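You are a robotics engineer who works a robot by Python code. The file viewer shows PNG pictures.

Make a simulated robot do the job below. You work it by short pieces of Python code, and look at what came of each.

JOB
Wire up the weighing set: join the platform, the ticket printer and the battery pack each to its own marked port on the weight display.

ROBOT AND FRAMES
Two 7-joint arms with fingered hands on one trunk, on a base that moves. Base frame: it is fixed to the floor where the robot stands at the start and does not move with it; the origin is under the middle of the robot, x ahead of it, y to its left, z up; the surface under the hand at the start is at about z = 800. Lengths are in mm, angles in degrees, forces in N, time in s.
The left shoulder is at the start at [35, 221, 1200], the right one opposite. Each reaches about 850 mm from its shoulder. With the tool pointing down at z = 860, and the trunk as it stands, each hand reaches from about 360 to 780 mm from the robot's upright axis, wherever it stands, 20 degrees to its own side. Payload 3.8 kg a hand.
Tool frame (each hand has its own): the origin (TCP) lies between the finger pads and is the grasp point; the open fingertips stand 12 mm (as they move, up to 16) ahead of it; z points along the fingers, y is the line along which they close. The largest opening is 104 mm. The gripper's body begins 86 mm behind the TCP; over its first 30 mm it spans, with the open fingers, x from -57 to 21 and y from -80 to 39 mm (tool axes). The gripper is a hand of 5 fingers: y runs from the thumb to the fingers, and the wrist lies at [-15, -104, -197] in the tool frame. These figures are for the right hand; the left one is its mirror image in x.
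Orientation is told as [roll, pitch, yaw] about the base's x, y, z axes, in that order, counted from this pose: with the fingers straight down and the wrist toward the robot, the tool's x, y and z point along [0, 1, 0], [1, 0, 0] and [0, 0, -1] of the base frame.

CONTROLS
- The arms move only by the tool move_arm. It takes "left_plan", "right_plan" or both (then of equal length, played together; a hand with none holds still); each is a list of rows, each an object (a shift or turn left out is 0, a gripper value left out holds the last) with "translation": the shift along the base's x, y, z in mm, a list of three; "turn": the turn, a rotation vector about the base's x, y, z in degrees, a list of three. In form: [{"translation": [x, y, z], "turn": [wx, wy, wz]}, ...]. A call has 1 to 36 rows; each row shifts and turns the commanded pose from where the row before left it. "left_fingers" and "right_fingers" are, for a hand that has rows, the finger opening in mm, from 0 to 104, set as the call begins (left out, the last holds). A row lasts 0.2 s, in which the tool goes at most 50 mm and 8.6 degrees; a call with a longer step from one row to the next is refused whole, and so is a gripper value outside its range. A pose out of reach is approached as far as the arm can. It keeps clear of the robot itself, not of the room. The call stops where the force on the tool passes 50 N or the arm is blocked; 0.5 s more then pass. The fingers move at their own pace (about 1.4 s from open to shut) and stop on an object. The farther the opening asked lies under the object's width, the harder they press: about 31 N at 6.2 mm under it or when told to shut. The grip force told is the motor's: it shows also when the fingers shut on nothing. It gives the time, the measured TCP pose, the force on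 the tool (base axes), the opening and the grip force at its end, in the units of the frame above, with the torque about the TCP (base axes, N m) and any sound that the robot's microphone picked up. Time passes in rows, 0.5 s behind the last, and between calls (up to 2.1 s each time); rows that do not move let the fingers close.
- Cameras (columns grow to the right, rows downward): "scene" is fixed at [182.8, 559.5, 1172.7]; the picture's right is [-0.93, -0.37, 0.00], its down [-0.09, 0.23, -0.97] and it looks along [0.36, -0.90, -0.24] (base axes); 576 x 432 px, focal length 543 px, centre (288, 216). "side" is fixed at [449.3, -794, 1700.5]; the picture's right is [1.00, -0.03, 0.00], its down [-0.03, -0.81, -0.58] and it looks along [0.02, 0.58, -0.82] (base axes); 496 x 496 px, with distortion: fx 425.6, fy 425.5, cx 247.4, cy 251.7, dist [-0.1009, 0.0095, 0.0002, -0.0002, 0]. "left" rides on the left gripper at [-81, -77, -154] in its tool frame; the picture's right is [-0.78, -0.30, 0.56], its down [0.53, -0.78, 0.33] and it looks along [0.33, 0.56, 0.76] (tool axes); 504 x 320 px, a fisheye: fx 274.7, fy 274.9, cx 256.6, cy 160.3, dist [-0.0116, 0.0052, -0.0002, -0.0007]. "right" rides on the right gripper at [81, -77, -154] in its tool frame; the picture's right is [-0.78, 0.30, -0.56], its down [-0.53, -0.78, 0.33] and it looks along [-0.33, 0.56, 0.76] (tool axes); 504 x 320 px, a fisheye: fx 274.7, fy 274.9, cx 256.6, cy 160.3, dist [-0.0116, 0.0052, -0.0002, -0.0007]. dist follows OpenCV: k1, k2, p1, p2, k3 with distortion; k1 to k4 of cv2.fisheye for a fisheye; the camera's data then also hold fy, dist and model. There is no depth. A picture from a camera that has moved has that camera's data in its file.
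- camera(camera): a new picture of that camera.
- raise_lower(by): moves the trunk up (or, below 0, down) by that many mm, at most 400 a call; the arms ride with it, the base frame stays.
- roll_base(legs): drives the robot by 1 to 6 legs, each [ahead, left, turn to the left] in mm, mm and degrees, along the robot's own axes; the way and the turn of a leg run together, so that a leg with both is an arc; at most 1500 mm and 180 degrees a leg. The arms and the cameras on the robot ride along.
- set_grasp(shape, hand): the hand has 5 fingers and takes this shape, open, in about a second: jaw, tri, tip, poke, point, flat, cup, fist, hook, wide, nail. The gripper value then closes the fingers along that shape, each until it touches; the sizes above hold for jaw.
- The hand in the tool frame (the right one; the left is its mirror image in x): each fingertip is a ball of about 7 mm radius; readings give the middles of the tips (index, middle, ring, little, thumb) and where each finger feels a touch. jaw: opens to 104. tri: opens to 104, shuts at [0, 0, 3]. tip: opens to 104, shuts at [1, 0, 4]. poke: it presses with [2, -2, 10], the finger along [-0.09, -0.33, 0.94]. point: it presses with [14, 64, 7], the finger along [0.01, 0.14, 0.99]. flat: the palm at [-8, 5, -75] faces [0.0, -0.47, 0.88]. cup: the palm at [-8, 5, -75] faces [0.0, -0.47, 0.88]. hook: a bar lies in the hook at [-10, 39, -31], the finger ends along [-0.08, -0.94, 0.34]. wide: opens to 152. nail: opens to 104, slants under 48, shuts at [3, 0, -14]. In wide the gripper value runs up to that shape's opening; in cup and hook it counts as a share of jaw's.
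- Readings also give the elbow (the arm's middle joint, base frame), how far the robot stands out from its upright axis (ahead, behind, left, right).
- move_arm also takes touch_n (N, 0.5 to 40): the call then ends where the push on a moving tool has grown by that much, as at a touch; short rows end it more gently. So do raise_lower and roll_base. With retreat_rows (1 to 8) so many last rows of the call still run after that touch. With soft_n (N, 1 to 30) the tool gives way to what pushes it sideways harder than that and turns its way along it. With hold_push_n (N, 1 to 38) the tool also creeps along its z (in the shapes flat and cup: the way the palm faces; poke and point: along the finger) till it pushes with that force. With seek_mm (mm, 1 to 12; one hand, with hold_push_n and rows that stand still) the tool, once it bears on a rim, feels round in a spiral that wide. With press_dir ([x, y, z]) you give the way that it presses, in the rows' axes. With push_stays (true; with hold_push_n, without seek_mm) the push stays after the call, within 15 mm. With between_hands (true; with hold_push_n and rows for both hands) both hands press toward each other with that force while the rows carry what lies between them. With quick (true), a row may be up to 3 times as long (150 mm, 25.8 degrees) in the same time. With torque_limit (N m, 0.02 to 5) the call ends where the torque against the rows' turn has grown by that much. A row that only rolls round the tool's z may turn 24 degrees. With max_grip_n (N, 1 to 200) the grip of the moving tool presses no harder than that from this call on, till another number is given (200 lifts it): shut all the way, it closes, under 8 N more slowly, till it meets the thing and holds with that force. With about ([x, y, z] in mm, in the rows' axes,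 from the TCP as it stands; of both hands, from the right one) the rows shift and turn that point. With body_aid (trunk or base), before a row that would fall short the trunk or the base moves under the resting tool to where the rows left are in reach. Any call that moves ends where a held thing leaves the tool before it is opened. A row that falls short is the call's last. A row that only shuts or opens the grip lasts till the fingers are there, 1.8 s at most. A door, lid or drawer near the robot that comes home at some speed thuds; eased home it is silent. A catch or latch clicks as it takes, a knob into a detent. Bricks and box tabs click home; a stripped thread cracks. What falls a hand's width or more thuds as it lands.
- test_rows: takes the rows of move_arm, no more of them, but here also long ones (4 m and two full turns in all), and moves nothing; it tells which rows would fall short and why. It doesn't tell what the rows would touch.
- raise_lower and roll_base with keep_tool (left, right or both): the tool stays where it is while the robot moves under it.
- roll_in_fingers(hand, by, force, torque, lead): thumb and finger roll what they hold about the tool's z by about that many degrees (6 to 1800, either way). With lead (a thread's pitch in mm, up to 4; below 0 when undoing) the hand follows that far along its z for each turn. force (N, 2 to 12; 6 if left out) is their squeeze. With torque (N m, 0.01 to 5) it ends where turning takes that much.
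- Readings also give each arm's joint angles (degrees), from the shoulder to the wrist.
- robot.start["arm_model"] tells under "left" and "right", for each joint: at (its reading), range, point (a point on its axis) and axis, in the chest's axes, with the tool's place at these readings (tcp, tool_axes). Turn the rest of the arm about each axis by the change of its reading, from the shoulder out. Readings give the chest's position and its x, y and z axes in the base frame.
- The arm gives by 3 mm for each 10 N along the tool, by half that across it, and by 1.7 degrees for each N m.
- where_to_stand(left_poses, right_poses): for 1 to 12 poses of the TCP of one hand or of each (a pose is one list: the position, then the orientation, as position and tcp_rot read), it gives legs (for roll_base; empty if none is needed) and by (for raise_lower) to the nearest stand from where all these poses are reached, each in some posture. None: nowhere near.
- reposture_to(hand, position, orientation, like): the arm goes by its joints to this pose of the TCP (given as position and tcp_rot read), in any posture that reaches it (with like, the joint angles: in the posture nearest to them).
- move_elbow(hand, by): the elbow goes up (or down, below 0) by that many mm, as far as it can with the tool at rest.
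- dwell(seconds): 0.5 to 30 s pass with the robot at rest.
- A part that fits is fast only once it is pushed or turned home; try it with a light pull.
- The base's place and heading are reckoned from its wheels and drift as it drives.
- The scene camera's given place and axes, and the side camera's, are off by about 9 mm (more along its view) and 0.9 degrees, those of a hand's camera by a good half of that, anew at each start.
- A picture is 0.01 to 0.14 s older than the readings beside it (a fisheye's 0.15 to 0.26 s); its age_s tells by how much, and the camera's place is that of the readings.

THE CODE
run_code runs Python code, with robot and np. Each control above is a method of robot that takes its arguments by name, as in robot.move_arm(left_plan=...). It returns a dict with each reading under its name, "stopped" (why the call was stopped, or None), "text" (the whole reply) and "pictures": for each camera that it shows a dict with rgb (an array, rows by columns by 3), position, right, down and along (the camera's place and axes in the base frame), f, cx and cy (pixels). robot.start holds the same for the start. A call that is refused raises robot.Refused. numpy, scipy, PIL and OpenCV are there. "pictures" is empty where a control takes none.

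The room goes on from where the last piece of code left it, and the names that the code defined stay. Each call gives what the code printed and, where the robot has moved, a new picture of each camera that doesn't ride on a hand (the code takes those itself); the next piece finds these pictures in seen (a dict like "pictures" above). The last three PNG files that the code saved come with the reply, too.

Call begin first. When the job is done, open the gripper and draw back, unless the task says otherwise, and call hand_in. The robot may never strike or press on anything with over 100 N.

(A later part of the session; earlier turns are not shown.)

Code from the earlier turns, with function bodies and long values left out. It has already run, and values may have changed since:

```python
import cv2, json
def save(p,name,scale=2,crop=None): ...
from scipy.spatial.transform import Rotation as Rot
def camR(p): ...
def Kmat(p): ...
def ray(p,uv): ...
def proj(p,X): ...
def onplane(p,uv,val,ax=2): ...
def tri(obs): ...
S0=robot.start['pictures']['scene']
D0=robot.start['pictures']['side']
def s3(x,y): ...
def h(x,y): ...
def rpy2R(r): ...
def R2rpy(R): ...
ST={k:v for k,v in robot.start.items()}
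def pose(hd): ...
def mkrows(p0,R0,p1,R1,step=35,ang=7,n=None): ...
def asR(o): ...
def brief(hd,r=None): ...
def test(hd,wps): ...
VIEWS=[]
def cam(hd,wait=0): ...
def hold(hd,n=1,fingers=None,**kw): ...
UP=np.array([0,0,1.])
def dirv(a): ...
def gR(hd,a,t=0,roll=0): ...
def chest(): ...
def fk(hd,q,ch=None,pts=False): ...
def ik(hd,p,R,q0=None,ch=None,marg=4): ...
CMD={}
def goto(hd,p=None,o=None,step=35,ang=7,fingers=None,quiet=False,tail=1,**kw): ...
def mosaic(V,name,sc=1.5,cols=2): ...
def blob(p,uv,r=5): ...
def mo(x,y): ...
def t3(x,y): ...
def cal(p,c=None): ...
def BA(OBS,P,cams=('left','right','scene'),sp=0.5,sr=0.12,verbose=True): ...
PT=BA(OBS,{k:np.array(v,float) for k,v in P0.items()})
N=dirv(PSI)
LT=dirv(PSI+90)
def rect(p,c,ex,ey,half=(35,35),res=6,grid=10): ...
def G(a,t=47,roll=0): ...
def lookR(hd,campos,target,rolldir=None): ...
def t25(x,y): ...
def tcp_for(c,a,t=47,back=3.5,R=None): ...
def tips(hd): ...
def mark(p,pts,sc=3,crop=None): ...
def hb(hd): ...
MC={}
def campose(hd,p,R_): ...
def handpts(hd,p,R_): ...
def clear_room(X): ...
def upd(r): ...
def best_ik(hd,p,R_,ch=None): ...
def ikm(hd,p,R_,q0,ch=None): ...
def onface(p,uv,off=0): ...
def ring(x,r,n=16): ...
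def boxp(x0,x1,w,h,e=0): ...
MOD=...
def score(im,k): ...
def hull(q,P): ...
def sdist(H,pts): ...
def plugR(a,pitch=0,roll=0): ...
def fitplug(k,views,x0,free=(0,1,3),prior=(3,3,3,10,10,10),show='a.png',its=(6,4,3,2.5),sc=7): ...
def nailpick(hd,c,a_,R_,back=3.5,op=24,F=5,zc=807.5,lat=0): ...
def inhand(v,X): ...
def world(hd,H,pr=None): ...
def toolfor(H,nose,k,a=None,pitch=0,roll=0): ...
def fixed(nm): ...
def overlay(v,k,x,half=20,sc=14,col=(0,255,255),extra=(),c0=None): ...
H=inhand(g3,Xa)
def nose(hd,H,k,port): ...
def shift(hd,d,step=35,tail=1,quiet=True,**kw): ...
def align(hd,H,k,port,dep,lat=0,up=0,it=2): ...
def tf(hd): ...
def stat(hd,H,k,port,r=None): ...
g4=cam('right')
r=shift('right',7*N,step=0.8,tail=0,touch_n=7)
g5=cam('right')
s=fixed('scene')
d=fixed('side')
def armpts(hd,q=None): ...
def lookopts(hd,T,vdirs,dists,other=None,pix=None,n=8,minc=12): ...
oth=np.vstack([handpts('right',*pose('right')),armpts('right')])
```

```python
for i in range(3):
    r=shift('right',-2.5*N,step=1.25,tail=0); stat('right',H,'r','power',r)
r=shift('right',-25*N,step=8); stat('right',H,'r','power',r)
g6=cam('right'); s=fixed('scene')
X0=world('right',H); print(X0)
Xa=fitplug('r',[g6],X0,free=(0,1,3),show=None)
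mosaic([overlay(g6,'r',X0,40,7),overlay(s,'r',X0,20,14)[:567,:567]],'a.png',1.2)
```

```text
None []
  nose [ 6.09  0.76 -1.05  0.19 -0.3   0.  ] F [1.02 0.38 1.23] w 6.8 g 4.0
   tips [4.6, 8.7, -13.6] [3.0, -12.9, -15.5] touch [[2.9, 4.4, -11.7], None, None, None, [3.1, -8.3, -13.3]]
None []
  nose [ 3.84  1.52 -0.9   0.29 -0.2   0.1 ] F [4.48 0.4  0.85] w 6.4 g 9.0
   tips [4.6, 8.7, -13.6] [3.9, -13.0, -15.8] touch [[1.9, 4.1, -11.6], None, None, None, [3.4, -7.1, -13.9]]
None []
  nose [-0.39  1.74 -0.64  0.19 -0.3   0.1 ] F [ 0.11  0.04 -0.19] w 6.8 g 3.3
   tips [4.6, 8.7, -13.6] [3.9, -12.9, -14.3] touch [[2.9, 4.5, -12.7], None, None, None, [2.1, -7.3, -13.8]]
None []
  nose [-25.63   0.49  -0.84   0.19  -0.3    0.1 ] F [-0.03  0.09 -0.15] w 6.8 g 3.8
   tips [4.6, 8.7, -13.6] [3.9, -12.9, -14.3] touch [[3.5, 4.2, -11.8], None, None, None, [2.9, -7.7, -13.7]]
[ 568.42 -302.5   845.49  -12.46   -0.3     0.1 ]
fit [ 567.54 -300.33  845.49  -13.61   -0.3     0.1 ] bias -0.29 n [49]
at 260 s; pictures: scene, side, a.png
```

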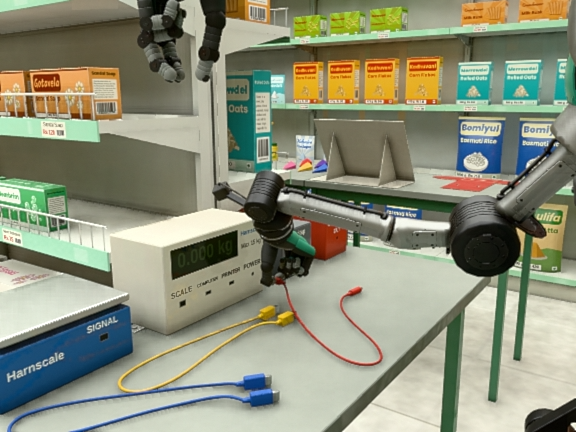

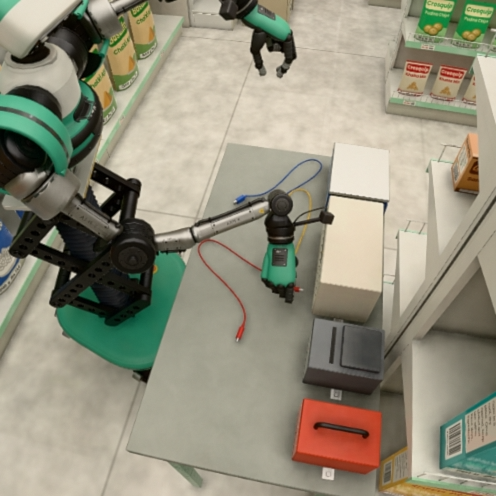

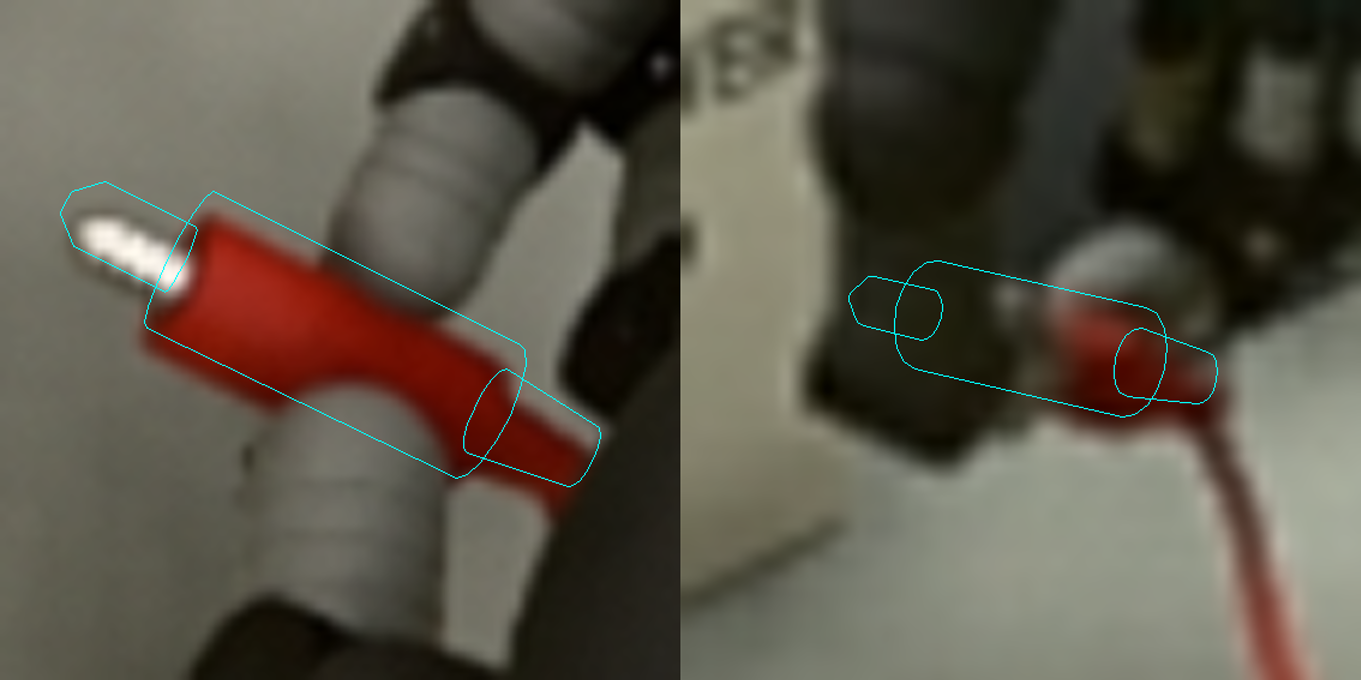

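```python
p,R_=CMD['right']
goto('right',p-25*N-[0,0,25]-20*LT,R_,step=15,tail=0); hb('right')
r=shift('right',-20*UP,step=2,touch_n=2,tail=0,quiet=False); hb('right')
hold('right',3,22); CMD['right']=None; shift('right',40*UP,step=10)
a=cam('right',0.5); save(a,'a.png',2.5)
```

```text
right t 261.4 stop None p [536.3, -316.8, 805.1] rot [11.8, 0.1, -102.2] F [-0.4, 0.1, 0.9] T [-0.01, -0.01, 0.0] w 6.8 g 4.0 q [30.7, 11.8, -16.0, 80.7, -22.0, -106.3, 109.7] el [183.3, -272.7, 953.0]
   tips [4.6, 8.7, -13.6] [3.9, -12.9, -14.3] touch [[3.3, 3.4, -12.0], None, None, None, [2.6, -7.1, -14.2]]
right t 263.4 stop stopped in row 8 (right hand): the force on the tool changed by as much as was asked; the commanded pose now lies on the row's line, as far along as the tool got p [537.5, -318.6, 794.2] rot [11.8, 0.1, -102.2] F [-0.4, -0.2, 2.2] T [0.06, 0.03, 0.04] w 6.1 g 4.5 q [30.4, 11.5, -16.0, 79.1, -22.2, -104.7, 110.5] el [184.9, -271.4, 949.3]
   tips [4.0, 9.2, -12.7] [3.9, -12.9, -14.3] touch [[3.4, 4.7, -11.5], None, None, None, [2.3, -6.7, -12.2]]
at 267 s; pictures: scene, side, a.png
```

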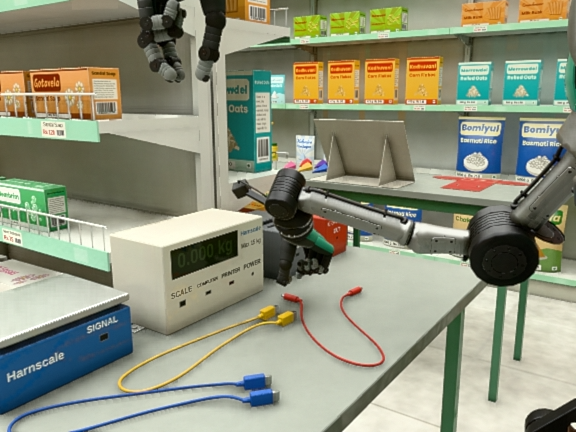

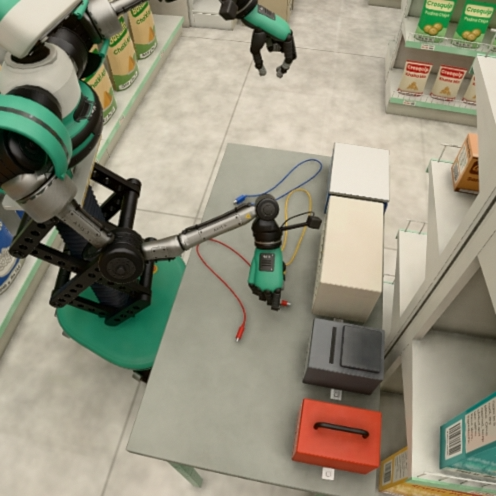

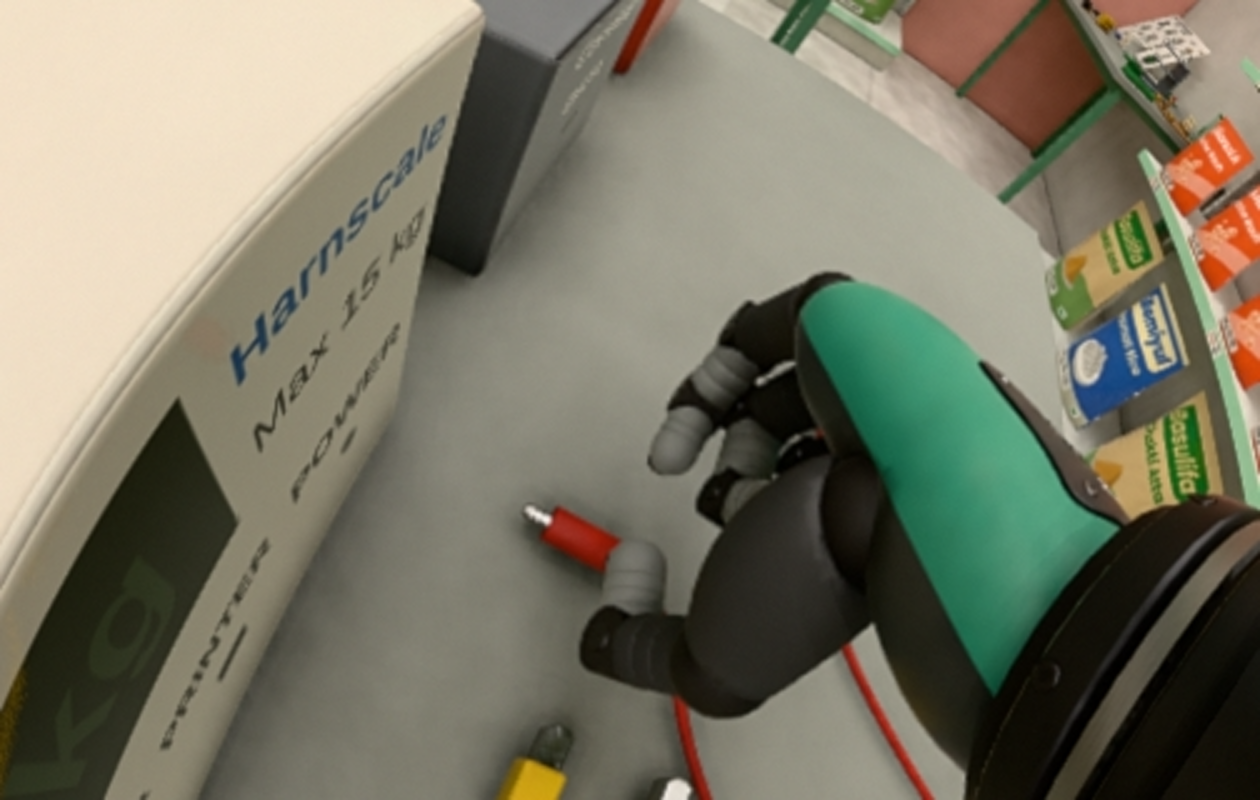

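```python
c=onplane(cal(a),t25(583,540),806); X=fitplug('r',[a],[*c,-15,0,0],show=None)
nailpick('right',X[:3],X[3],gR('right',X[3],12),back=3,op=22)
r=hold('right',2,0,max_grip_n=5,hold_push_n=5); r=hold('right',2); hb('right')
CMD['right']=None; g0=cam('right',0.5); Xg=fitplug('r',[g0],X,show=None); H=inhand(g0,Xg); print(H[0])
shift('right',9*UP,step=4,max_grip_n=9); hb('right')
p,R_=toolfor(H,PT['power']-30*N,'r'); goto('right',p,R_,step=10); hb('right')
g3=cam('right',0.5); s=fixed('scene'); X0=world('right',H); X0[2]+=1.2
Xa=fitplug('r',[g3],X0,free=(0,1,3),show=None); H=inhand(g3,Xa); print(H[0])
mosaic([overlay(g3,'r',Xa,40,7),overlay(s,'r',Xa,20,14)[:567,:567]],'a.png',1.2)
```

```text
fit [ 539.73 -318.75  806.    -15.61    0.      0.  ] bias 0.01 n [51]
right t 269.1 stop None p [536.3, -317.6, 799.0] rot [12.3, -0.1, -105.7] F [-0.6, 0.1, -0.1] T [0.03, 0.0, -0.02] w 22.0 g 0.0 q [31.3, 10.0, -14.9, 77.8, -24.0, -106.3, 112.4] el [187.9, -264.4, 953.0]
right t 271.0 stop stopped in row 7 (right hand): the force on the tool changed by as much as was asked; the commanded pose now lies on the row's line, as far along as the tool got p [534.9, -319.6, 793.5] rot [12.3, -0.1, -105.7] F [-0.8, 0.4, 0.1] T [0.0, -0.04, -0.01] w 22.3 g 0.1 q [31.0, 9.9, -14.8, 77.2, -24.1, -105.5, 112.8] el [186.0, -266.7, 950.9]
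   tips [2.8, 17.8, -14.8] [3.1, -19.0, -14.8] touch [[0.3, 15.4, -6.3], None, None, None, None]
[[ 529.69 -336.6   808.59]
 [ 539.93 -301.25  808.59]]
   tips [3.9, 10.0, -13.8] [2.7, -13.4, -15.5] touch [[2.7, 6.6, -12.7], None, None, None, [2.2, -6.9, -13.6]]
fit [ 539.67 -319.39  806.    -15.06    0.      0.  ] bias -0.01 n [54]
[  7.56  -0.26 -12.67]
   tips [3.3, 10.2, -14.1] [2.7, -13.4, -15.0] touch [[2.2, 4.6, -13.0], None, None, None, [1.8, -6.9, -14.5]]
right t 276.0 stop None p [560.4, -300.4, 831.2] rot [12.1, -0.3, -103.2] F [0.3, 0.7, 0.2] T [0.0, -0.01, -0.04] w 7.5 g 3.7 q [36.7, 8.2, -16.0, 75.5, -24.7, -108.0, 109.3] el [212.7, -256.2, 970.1]
   tips [3.3, 10.2, -14.1] [2.7, -13.4, -15.0] touch [[3.6, 5.2, -12.7], None, None, None, [2.1, -6.5, -13.6]]
fit [ 565.81 -300.42  846.29  -14.06   -0.1     0.  ] bias -0.21 n [52]
[  8.36  -1.29 -13.73]
at 277 s; pictures: scene, side, a.png
```

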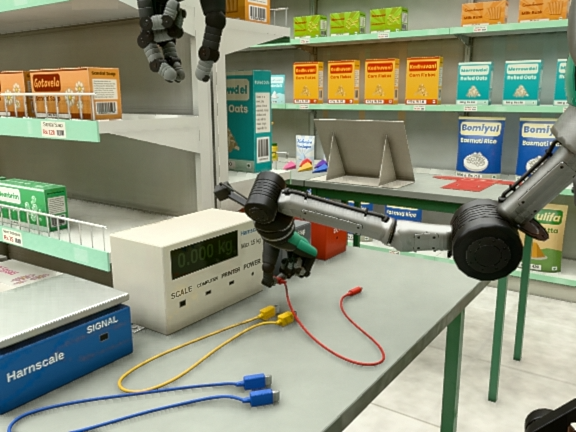

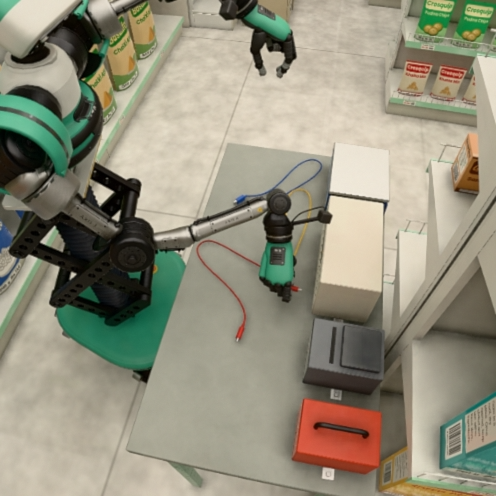

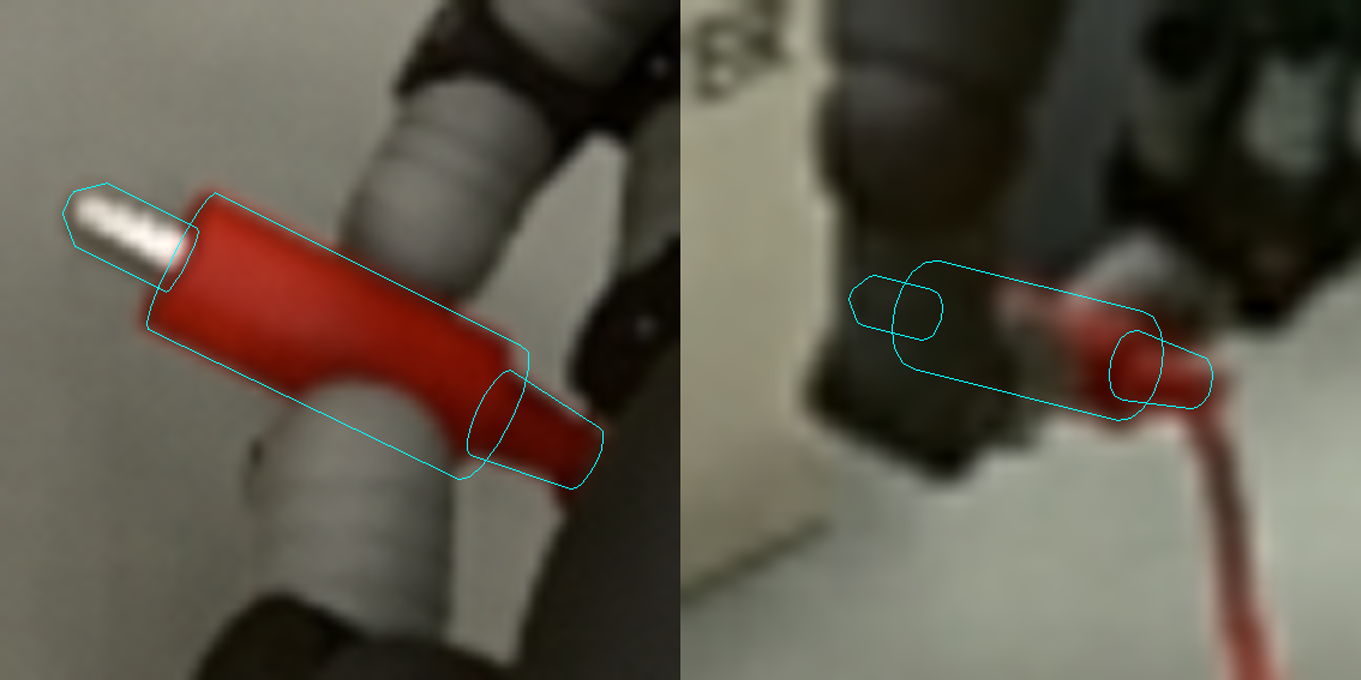

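```python
def creep(hd,H,k,port,dmax,Fmax,st=1.2,latmax=4,**kw):
    for i in range(30):
        r=shift(hd,st*N,tail=2,**kw); kw={}
        n=nose(hd,H,k,port); F=tf(hd)
        ex=[l for l in r['text'].split('\n') if any(w in l.lower() for w in('sound','click','thud','snap','heard'))]
        t=ST.get(hd+'_touch') or [None]*5
        print('  n',n[:3],'F',F,'w',ST[hd+'_grip_width'],'g',ST[hd+'_grasp_force'],t[0],t[4],r['stopped'] or '',ex or '')
        if r['stopped'] or n[0]>dmax or -F[0]>Fmax or np.abs(F[1:]).max()>latmax: break
align('right',H,'r','power',-5,lat=0.3,up=-0.3)
creep('right',H,'r','power',4,3,st=1.5)
```

```text
err [-4.74  1.11 -0.25  0.09  0.1   0.2 ]
  err [-4.8  -1.36 -2.65  0.09  0.1   0.2 ]
  at [-3.96  1.28  0.65  0.09  0.1   0.2 ]
  n [-2.84  2.66 -0.35] F [-0.03  0.11 -0.15] w 7.4 g 4.1 [3.3, 4.9, -13.8] [2.1, -6.6, -14.5]  
  n [-0.09  0.92  0.95] F [ 0.32 -0.04 -0.2 ] w 7.4 g 4.1 [3.7, 4.8, -13.4] [1.4, -7.5, -13.7]  
  n [ 1.39  0.74 -0.55] F [ 0.1  -0.06 -0.11] w 7.4 g 4.1 [3.0, 5.2, -13.3] [2.0, -6.7, -14.6]  
  n [ 2.09  1.72 -0.55] F [-0.09 -0.07 -0.47] w 7.4 g 4.0 [3.0, 4.8, -13.0] [2.5, -7.1, -13.7]  
  n [4.7  2.41 1.15] F [-2.43 -0.3  -0.6 ] w 7.3 g 8.6 [3.3, 4.8, -13.5] [2.6, -6.8, -14.3]
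at 283 s; pictures: scene, side
```

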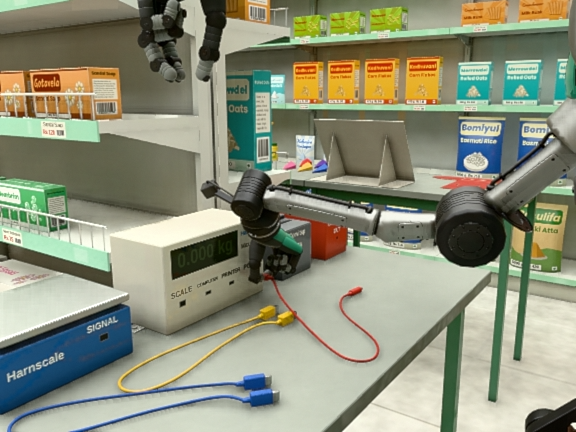

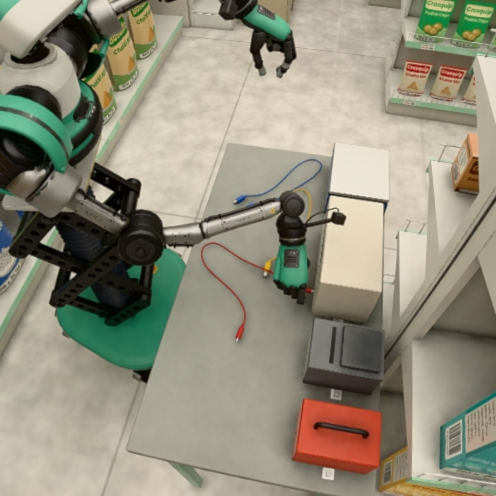

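```python
shift('right',-0.8*LT-0.3*UP)
creep('right',H,'r','power',13,11,st=1.0,max_grip_n=13)
g5=cam('right'); s=fixed('scene'); d=fixed('side')
save(overlay(s,'r',world('right',H),20,14),'a.png',1); save(d,'b.png',14,(280,270,330,315))
```

```text
n [ 4.25  1.08 -0.2 ] F [-4.47 -0.38  0.05] w 5.9 g 13.0 [3.0, 4.5, -13.1] [2.0, -7.2, -14.2]  
  n [ 4.57  1.15 -0.45] F [-6.57 -0.67  0.26] w 5.9 g 12.9 [3.3, 5.3, -12.7] [2.1, -6.0, -14.1]  
  n [ 4.27  0.57 -0.  ] F [-7.53 -0.39  0.04] w 5.9 g 13.2 [3.3, 4.6, -13.1] [1.4, -6.2, -14.1]  
  n [ 5.43  1.42 -0.55] F [-9.41 -0.93  0.09] w 5.9 g 13.1 [3.0, 5.7, -12.7] [2.1, -7.0, -13.2]  
  n [ 5.52  1.95 -0.75] F [-11.42  -1.51   0.02] w 5.9 g 13.6 [3.2, 5.2, -14.0] [1.9, -7.2, -13.4]
at 288 s; pictures: scene, side, a.png, b.png
```

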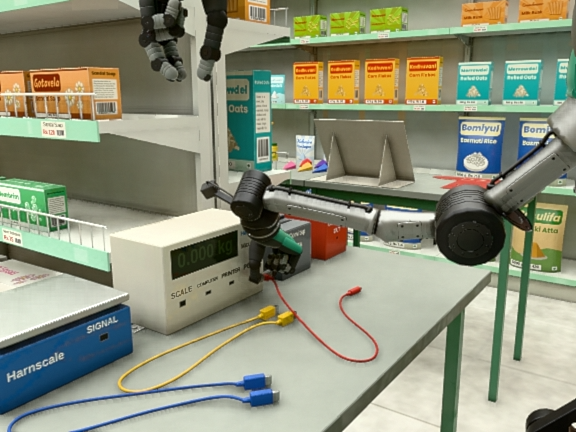

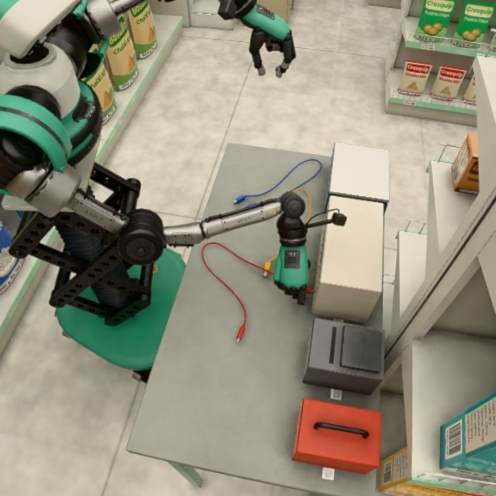

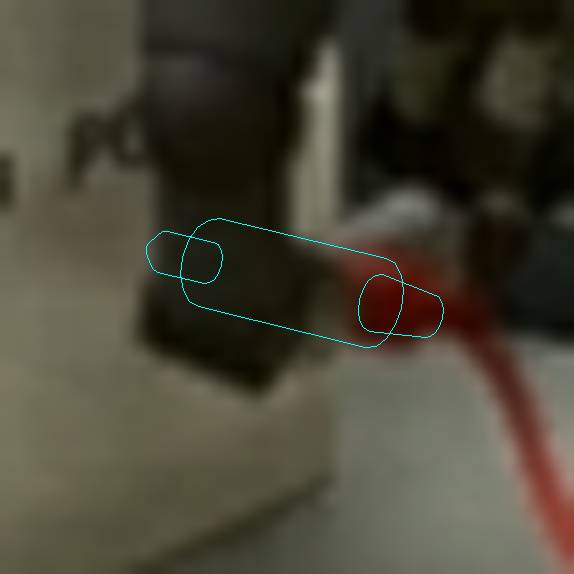

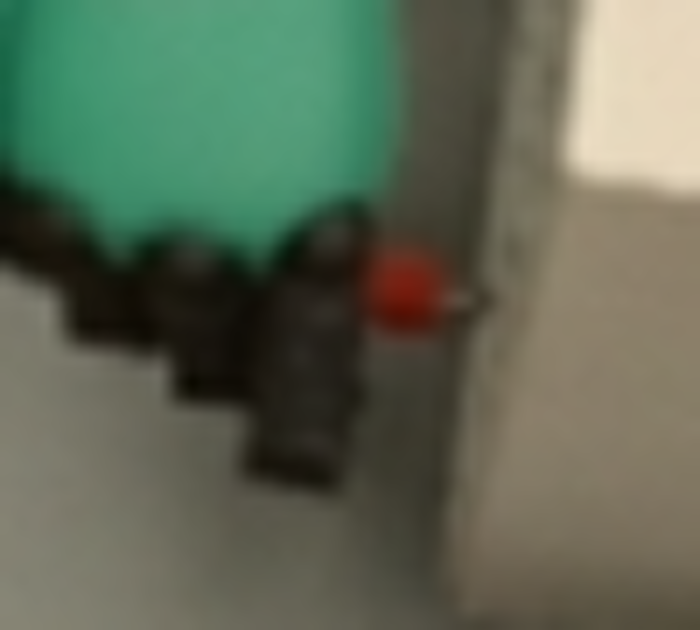

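```python
shift('right',-8*N,step=4,tail=2); print(tf('right'))
shift('right',-25*N,step=8,tail=2); hb('right')
g3=cam('right',0.5); s=fixed('scene'); X0=world('right',H)
Xa=fitplug('r',[g3],X0,free=(0,1,3),show=None); print(inhand(g3,Xa)[0],H[0],X0,ST['right_grasp_force'])
mosaic([overlay(g3,'r',X0,40,7),overlay(s,'r',X0,20,14)[:567,:567]],'a.png',1.2)
print('cmd',nose('right',H,'r','power'),(CMD['right'][0]-pose('right')[0])@np.array([N,LT,UP]).T)
```

```text
[-0.13 -0.01 -0.29]
   tips [4.1, 9.0, -13.0] [4.7, -13.9, -14.9] touch [[4.4, 3.5, -13.5], None, None, None, [2.5, -8.0, -13.0]]
fit [ 569.81 -300.26  845.17  -13.43   -0.3    -0.1 ] bias -0.33 n [51]
[  7.38  -2.42 -13.94] [  8.36  -1.29 -13.73] [ 570.56 -301.56  845.17  -12.56   -0.3    -0.1 ] 5.8
cmd [-23.74   1.82  -1.16   0.09  -0.3   -0.1 ] [-1.68 -1.48  2.48]
at 291 s; pictures: scene, side, a.png
```

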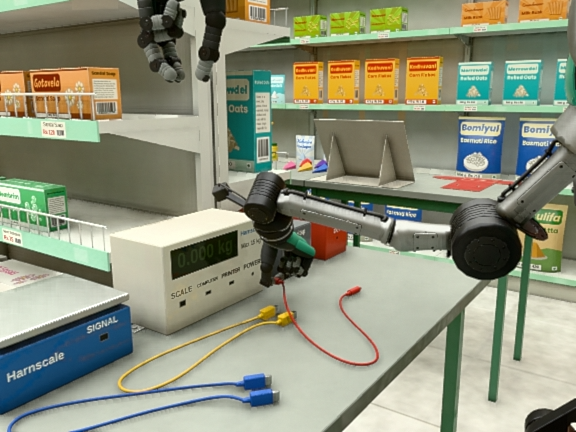

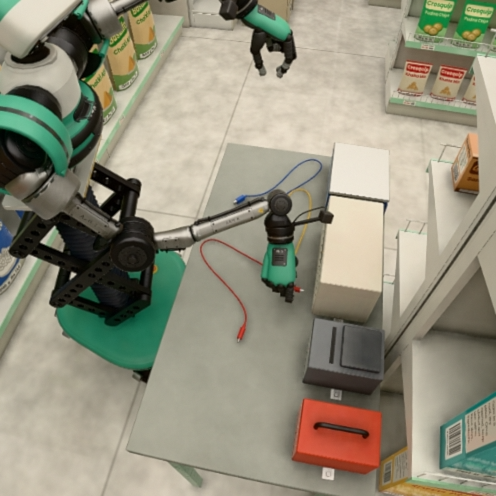

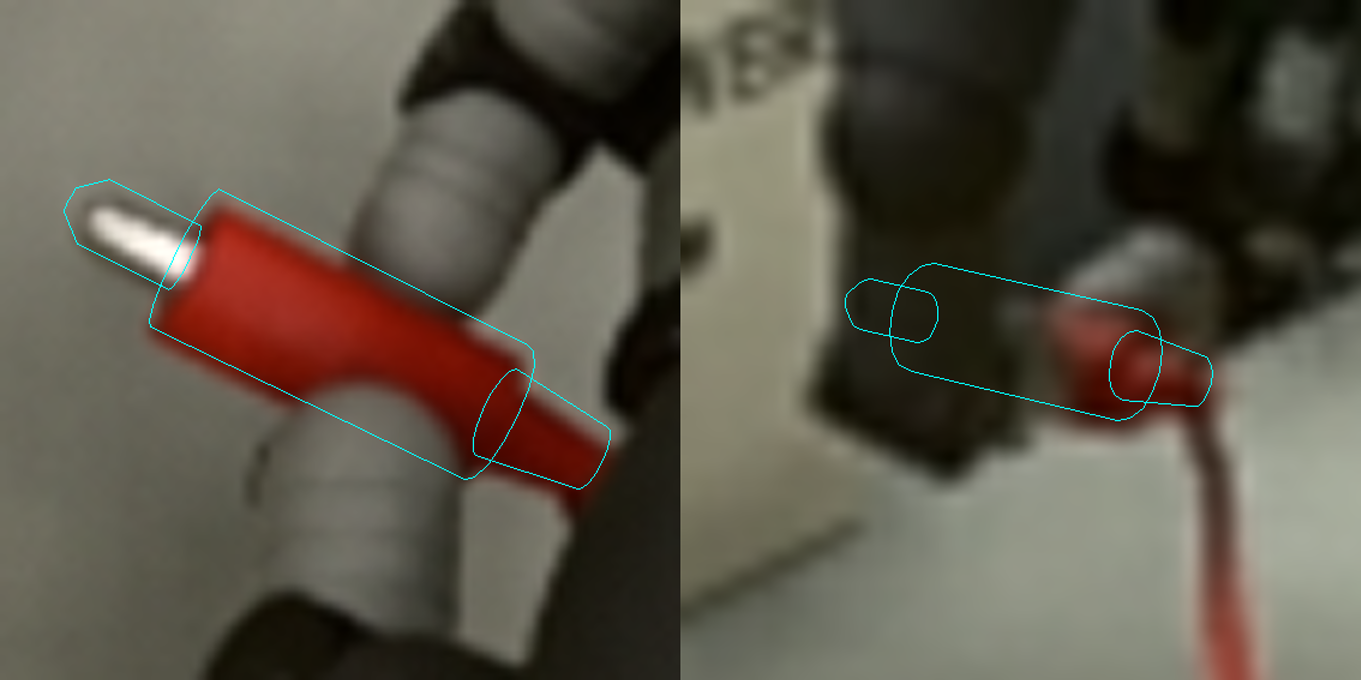

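```python
X0=world('right',H); X0[2]-=0.7
Xa=fitplug('r',[g3],X0,free=(0,1,3),show=None); H=inhand(g3,Xa)
TF=np.array([N,LT,UP])
def nosep(hd,H,k,port,pr):
    x=world(hd,H,pr); return TF@(x[:3]+plugR(*x[3:])[:,0]*MOD[k]['nose']-PT[port])
def approach(hd,H,k,port,d1,n=7,lat=0,up=0):
    c0=nosep(hd,H,k,port,CMD[hd]); E=[];EF=[]
    for i in range(n):
        shift(hd,(d1-c0[0])/n*N,tail=1)
        c=nosep(hd,H,k,port,CMD[hd]); E.append(nosep(hd,H,k,port,pose(hd))-c); EF.append(nosep(hd,H,k,port,fk(hd,ST[hd+'_joint angles']))-c)
    E=np.array(E);EF=np.array(EF); print('reading-cmd',E.mean(0),E.std(0),'fk-cmd',EF.mean(0),EF.std(0))
    e=c+E.mean(0); print('est',e); shift(hd,(lat-e[1])*LT+(up-e[2])*UP)
    OFF[hd]=E.mean(0)
OFF={}
def est(hd,H,k,port): return nosep(hd,H,k,port,CMD[hd])+OFF[hd]
def creep(hd,H,k,port,dmax,Fmax,st=1.2,latmax=4,**kw):
    for i in range(30):
        r=shift(hd,st*N,tail=2,**kw); kw={}
        n=nose(hd,H,k,port); F=tf(hd)
        ex=[l for l in r['text'].split('\n') if any(w in l.lower() for w in('sound','click','thud','snap','heard'))]
        t=ST.get(hd+'_touch') or [None]*5; e=est(hd,H,k,port) if CMD[hd] else n
        print('  cmd',round(e[0],1),'n',n[:3],'F',F,'w',ST[hd+'_grip_width'],'g',ST[hd+'_grasp_force'],t[0],t[4],r['stopped'] or '',ex or '')
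        if r['stopped'] or e[0]>dmax or -F[0]>Fmax or np.abs(F[1:]).max()>latmax: break
approach('right',H,'r','power',-4,lat=0,up=-0.5)
creep('right',H,'r','power',7,2.5,st=1.5)
d=fixed('side'); save(d,'b.png',14,(280,270,330,315))
```

```text
fit [ 569.62 -300.56  844.47  -13.49   -0.3    -0.1 ] bias -0.28 n [51]
reading-cmd [ 2.69  1.26 -2.76] [0.84 0.48 1.04] fk-cmd [ 0.98  1.66 -2.37] [0.42 0.35 0.55]
est [-1.31  1.92 -1.99]
  cmd 0.2 n [ 0.23 -0.56  0.04] F [-0.27 -0.22 -0.22] w 5.5 g 5.8 [3.5, 3.5, -13.1] [2.3, -6.8, -14.3]  
  cmd 1.7 n [ 1.35 -0.52  0.34] F [ 0.13 -0.21 -0.14] w 5.5 g 5.9 [3.2, 4.4, -13.1] [1.9, -6.9, -13.7]  
  cmd 3.2 n [ 2.18 -1.05 -0.36] F [-0.59 -0.09 -0.29] w 5.5 g 5.8 [3.8, 3.5, -13.9] [2.5, -7.6, -13.9]  
  cmd 4.7 n [ 3.37 -0.06  0.59] F [-1.89 -0.37 -0.11] w 6.0 g 6.2 [4.3, 4.1, -12.9] [3.1, -8.4, -13.7]  
  cmd 6.2 n [ 4.03 -2.09 -0.76] F [-3.96 -0.84 -0.11] w 5.5 g 12.6 [6.0, 4.4, -11.4] [2.9, -7.7, -14.1]
at 300 s; pictures: scene, side, b.png
```

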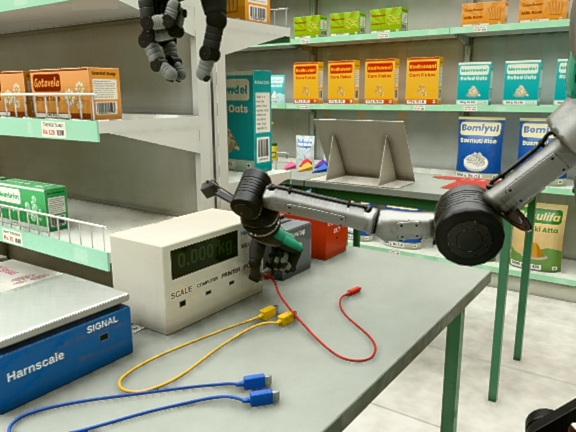

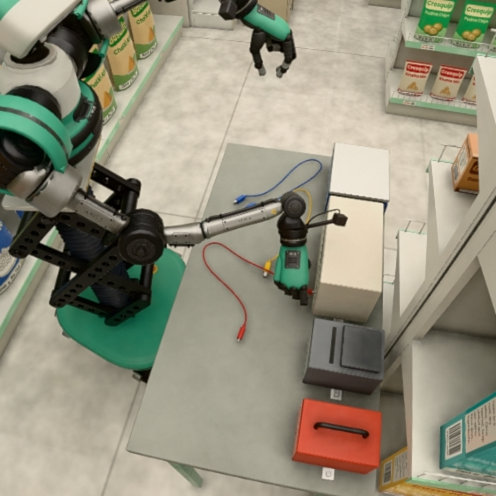

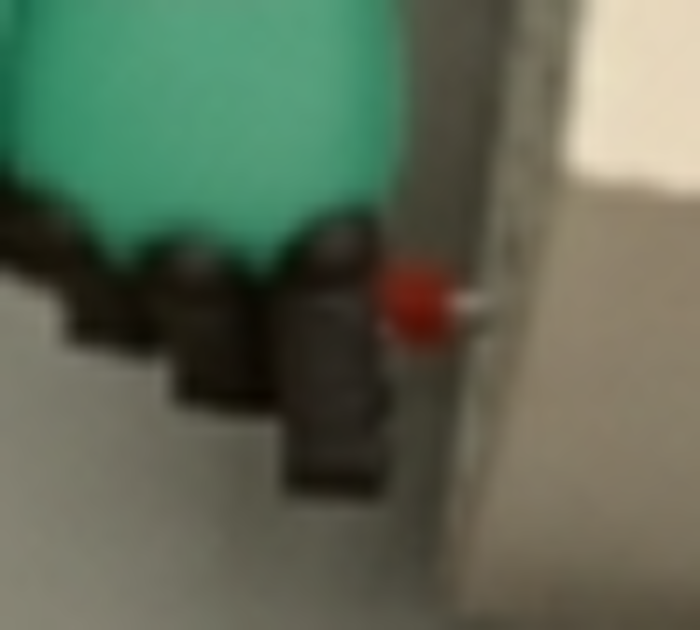

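```python
shift('right',-2.5*N,tail=2,max_grip_n=9); print(tf('right'),ST['right_grasp_force']); hb('right')
s=fixed('scene'); d=fixed('side')
ids=[v['id'] for v in VIEWS if v['hand']=='scene']; idd=[v['id'] for v in VIEWS if v['hand']=='side']; print(ids,idd)
def crop(v,box,sc,grid=5):
    im=cv2.resize(v['rgb'][box[1]:box[3],box[0]:box[2]],None,fx=sc,fy=sc,interpolation=cv2.INTER_CUBIC); ov=im.copy()
    for g in range(0,im.shape[1],grid*sc): cv2.line(ov,(g,0),(g,im.shape[0]),(0,255,255),1)
    for g in range(0,im.shape[0],grid*sc): cv2.line(ov,(0,g),(im.shape[1],g),(0,255,255),1)
    im=cv2.addWeighted(ov,.3,im,.7,0); cv2.putText(im,str(v['id']),(4,16),0,0.55,(255,255,255),2); return im
mosaic([crop(VIEWS[i],(240,260,280,290),12) for i in(ids[1],ids[2],ids[5],ids[-1])]+[crop(S0,(240,260,280,290),12)],'a.png',1,3)
mosaic([crop(VIEWS[i],(295,280,325,305),12) for i in idd]+[crop(D0,(295,280,325,305),12)],'b.png',1,3)
```

```text
[ 0.04 -0.64  0.1 ] 4.0
   tips [4.2, 9.2, -12.8] [3.6, -12.5, -15.7] touch [[4.7, 4.2, -11.4], None, None, None, [2.9, -7.2, -12.6]]
[59, 63, 66, 69, 73, 75, 78, 80] [64, 67, 76, 79, 81]
at 301 s; pictures: scene, side, a.png, b.png
```

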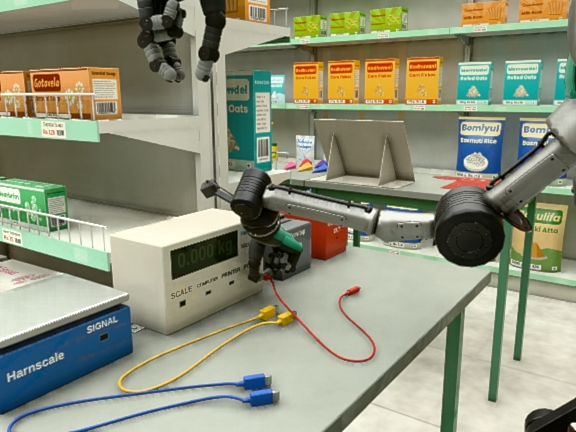

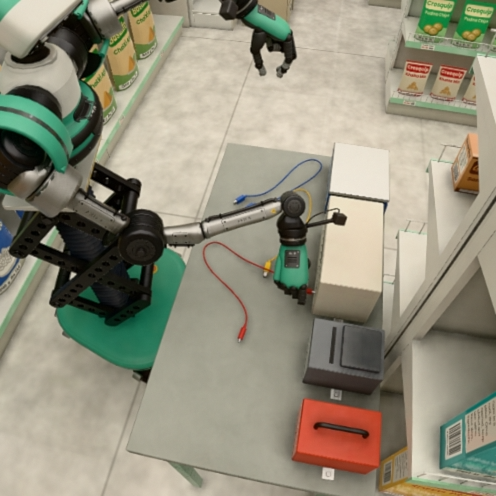

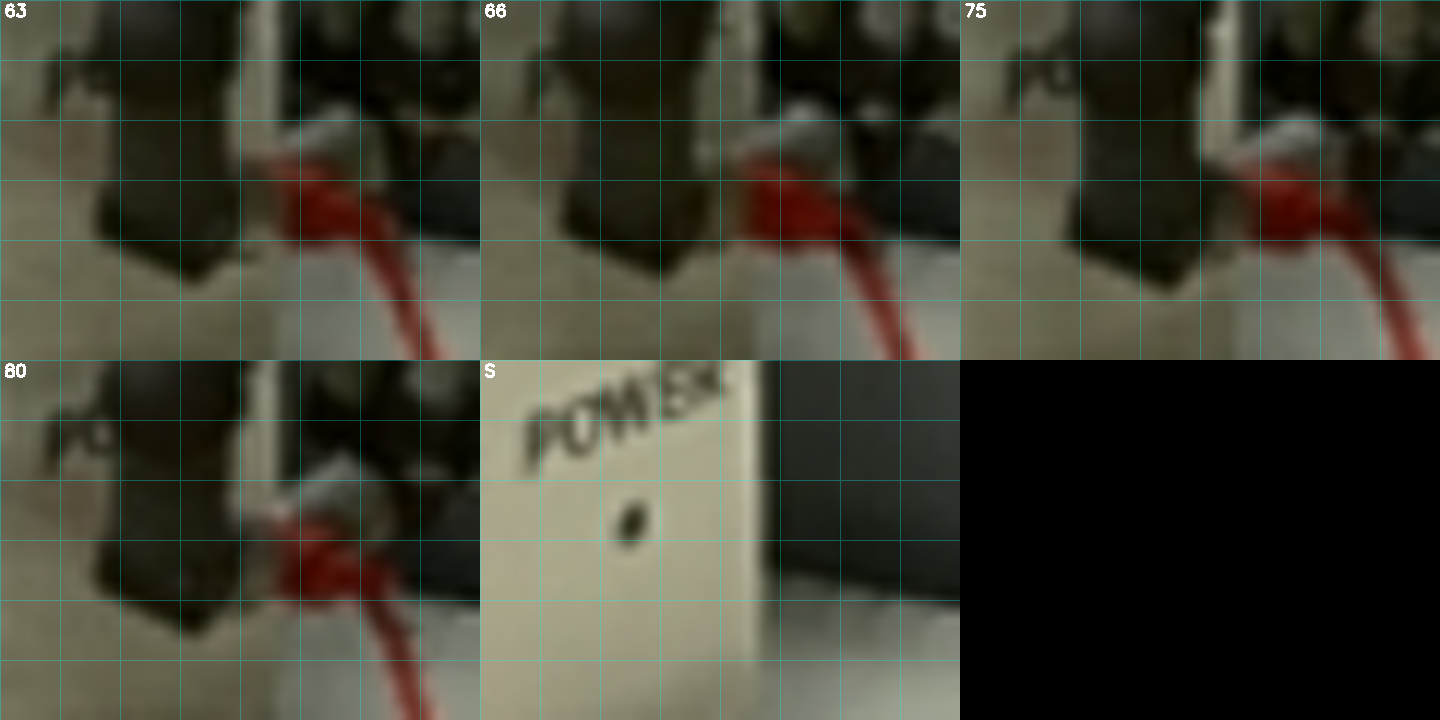

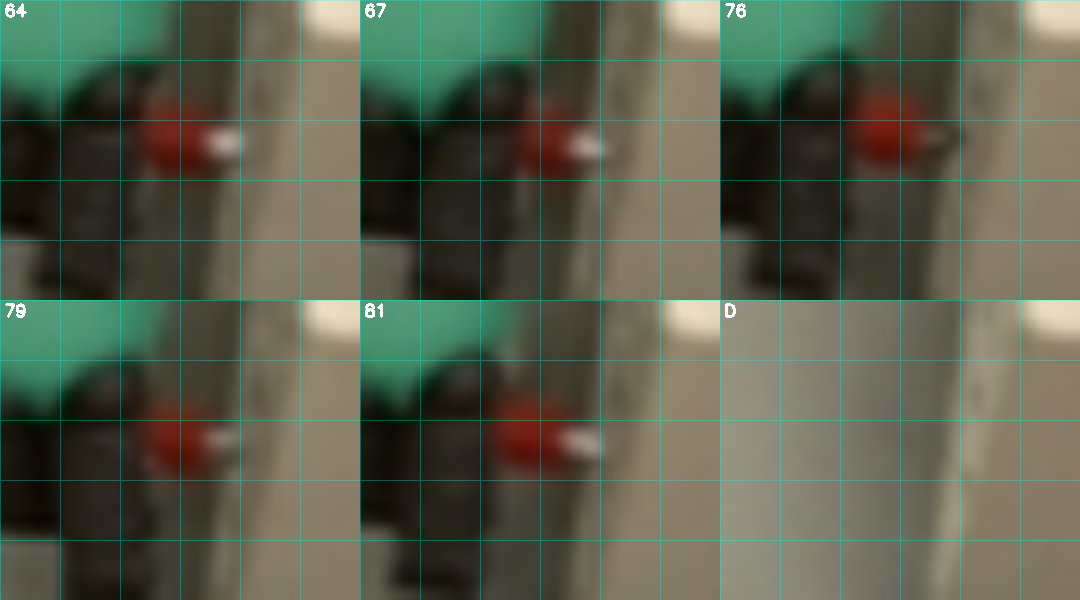

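```python
def fkn(hd,H,k,port): return nosep(hd,H,k,port,fk(hd,ST[hd+'_joint angles']))
shift('right',-7*N,tail=0); shift('right',-7*LT,tail=1)
for i in range(9):
    shift('right',1.0*N,tail=3); F=tf('right'); print(est('right',H,'r','power'),fkn('right',H,'r','power'),F,ST['right_grasp_force'])
    if F[0]<-1.2: break
shift('right',-6*N,tail=0); shift('right',7*LT,tail=1); hb('right')
```

```text
[-2.31 -7.   -0.5 ] [-1.96 -6.29  0.73] [ 0.12 -0.01 -0.17] 4.4
[-1.31 -7.   -0.5 ] [-0.34 -7.03  0.26] [0.09 0.01 0.21] 4.7
[-0.31 -7.   -0.5 ] [-0.34 -7.03  0.26] [0.05 0.   0.01] 3.8
[ 0.69 -7.   -0.5 ] [ 0.65 -6.06  0.97] [ 0.03  0.12 -0.06] 3.7
[ 1.69 -7.   -0.5 ] [ 2.09 -7.14 -0.06] [ 0.05  0.16 -0.22] 3.9
[ 2.69 -7.   -0.5 ] [ 3.1  -6.25  0.66] [-0.18 -0.27 -0.44] 4.4
[ 3.69 -7.   -0.5 ] [ 2.88 -6.56  0.96] [-2.62 -0.34  0.11] 9.0
   tips [3.9, 8.4, -13.0] [3.7, -13.6, -14.9] touch [[2.9, 4.2, -11.5], None, None, None, [2.8, -6.7, -12.3]]
at 310 s; pictures: scene, side
```

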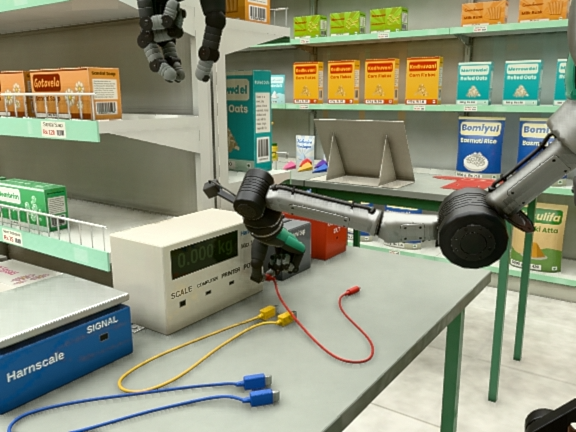

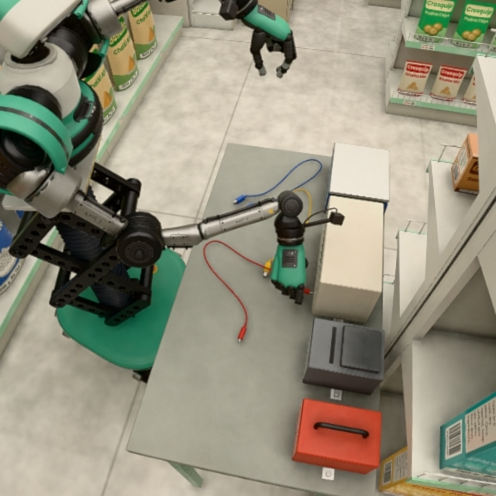

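```python
def setest(hd,H,k,port,dep,lat,up,**kw):
    e=est(hd,H,k,port); return shift(hd,TF.T@(np.array([dep,lat,up])-e),**kw)
def probe(hd,H,k,port,lat,up,d0=1.5,d1=9,Fm=1.2,st=1.0,back=True):
    setest(hd,H,k,port,d0-st-1,lat,up,tail=0); setest(hd,H,k,port,d0-st,lat,up,tail=0)
    for d in np.arange(d0,d1+.01,st):
        setest(hd,H,k,port,d,lat,up,tail=3); F=tf(hd); print('  ',est(hd,H,k,port),fkn(hd,H,k,port),F,ST[hd+'_grasp_force'])
        if F[0]<-Fm: break
    hb(hd)
    if back: setest(hd,H,k,port,d0-st-1,lat,up,tail=0)
probe('right',H,'r','power',-2.2,-0.5,d0=2.5,back=False)
```

```text
[ 2.5 -2.2 -0.5] [ 2.04 -2.17  1.06] [-0.12  0.01 -0.13] 3.9
   [ 3.5 -2.2 -0.5] [ 3.12 -1.15  1.65] [-0.96  0.16 -0.21] 4.6
   [ 4.5 -2.2 -0.5] [ 4.42 -1.94  1.62] [-1.96  0.16 -0.24] 4.3
   tips [3.9, 8.8, -13.5] [2.3, -13.4, -14.9] touch [[1.1, 3.6, -10.7], None, None, None, [2.7, -8.6, -12.3]]
at 314 s; pictures: scene, side
```

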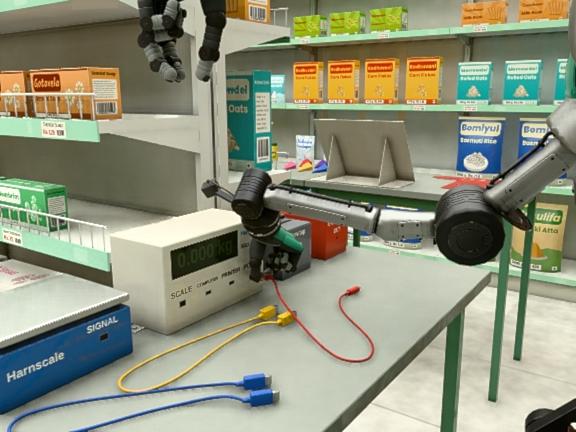

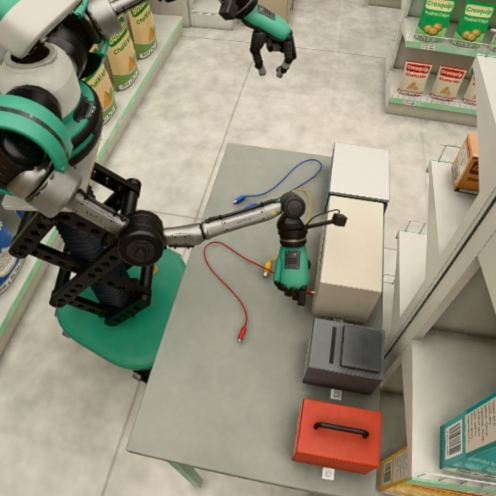

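```python
shift('right',-33*N,step=12,tail=0); g7=cam('right',0.5); X7=world('right',H)
shift('right',-25*N-25*UP-15*LT,step=15,tail=0)
r=shift('right',-20*UP,step=2,touch_n=2,tail=0,quiet=False); hb('right')
g8=cam('right',0.5)
hold('right',3,22); CMD['right']=None; shift('right',30*UP,step=10)
a=cam('right',0.5)
print('on table'); fitplug('r',[g0],Xg,free=(0,1,2,3,4),prior=(1.5,1.5,0.7,6,4,1),show=None)
print('in air'); fitplug('r',[g7],X7,free=(0,1,2,3,4),prior=(1.5,1.5,0.7,6,4,1),show=None)
mosaic([crop(v,(210,170,300,235),8,10) for v in (g0,g3,g7,g8)],'a.png',1)
```

```text
right t 318.6 stop stopped in row 8 (right hand): the force on the tool changed by as much as was asked; the commanded pose now lies on the row's line, as far along as the tool got p [532.9, -313.9, 794.2] rot [12.2, -0.3, -101.8] F [-0.5, -0.8, 1.4] T [-0.02, -0.05, -0.03] w 5.8 g 4.3 q [29.0, 10.1, -14.7, 80.5, -24.5, -104.6, 109.4] el [176.8, -264.9, 947.4]
   tips [3.9, 8.8, -13.5] [2.6, -12.5, -15.1] touch [[2.8, 3.3, -12.8], None, None, None, [3.1, -8.3, -13.1]]
on table
fit [ 540.12 -319.47  805.99  -19.24   -7.52    0.  ] bias 0.04 n [52]
in air
fit [ 563.94 -303.45  845.95  -14.18   -8.47   -0.2 ] bias -0.17 n [49]
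at 323 s; pictures: scene, side, a.png
```

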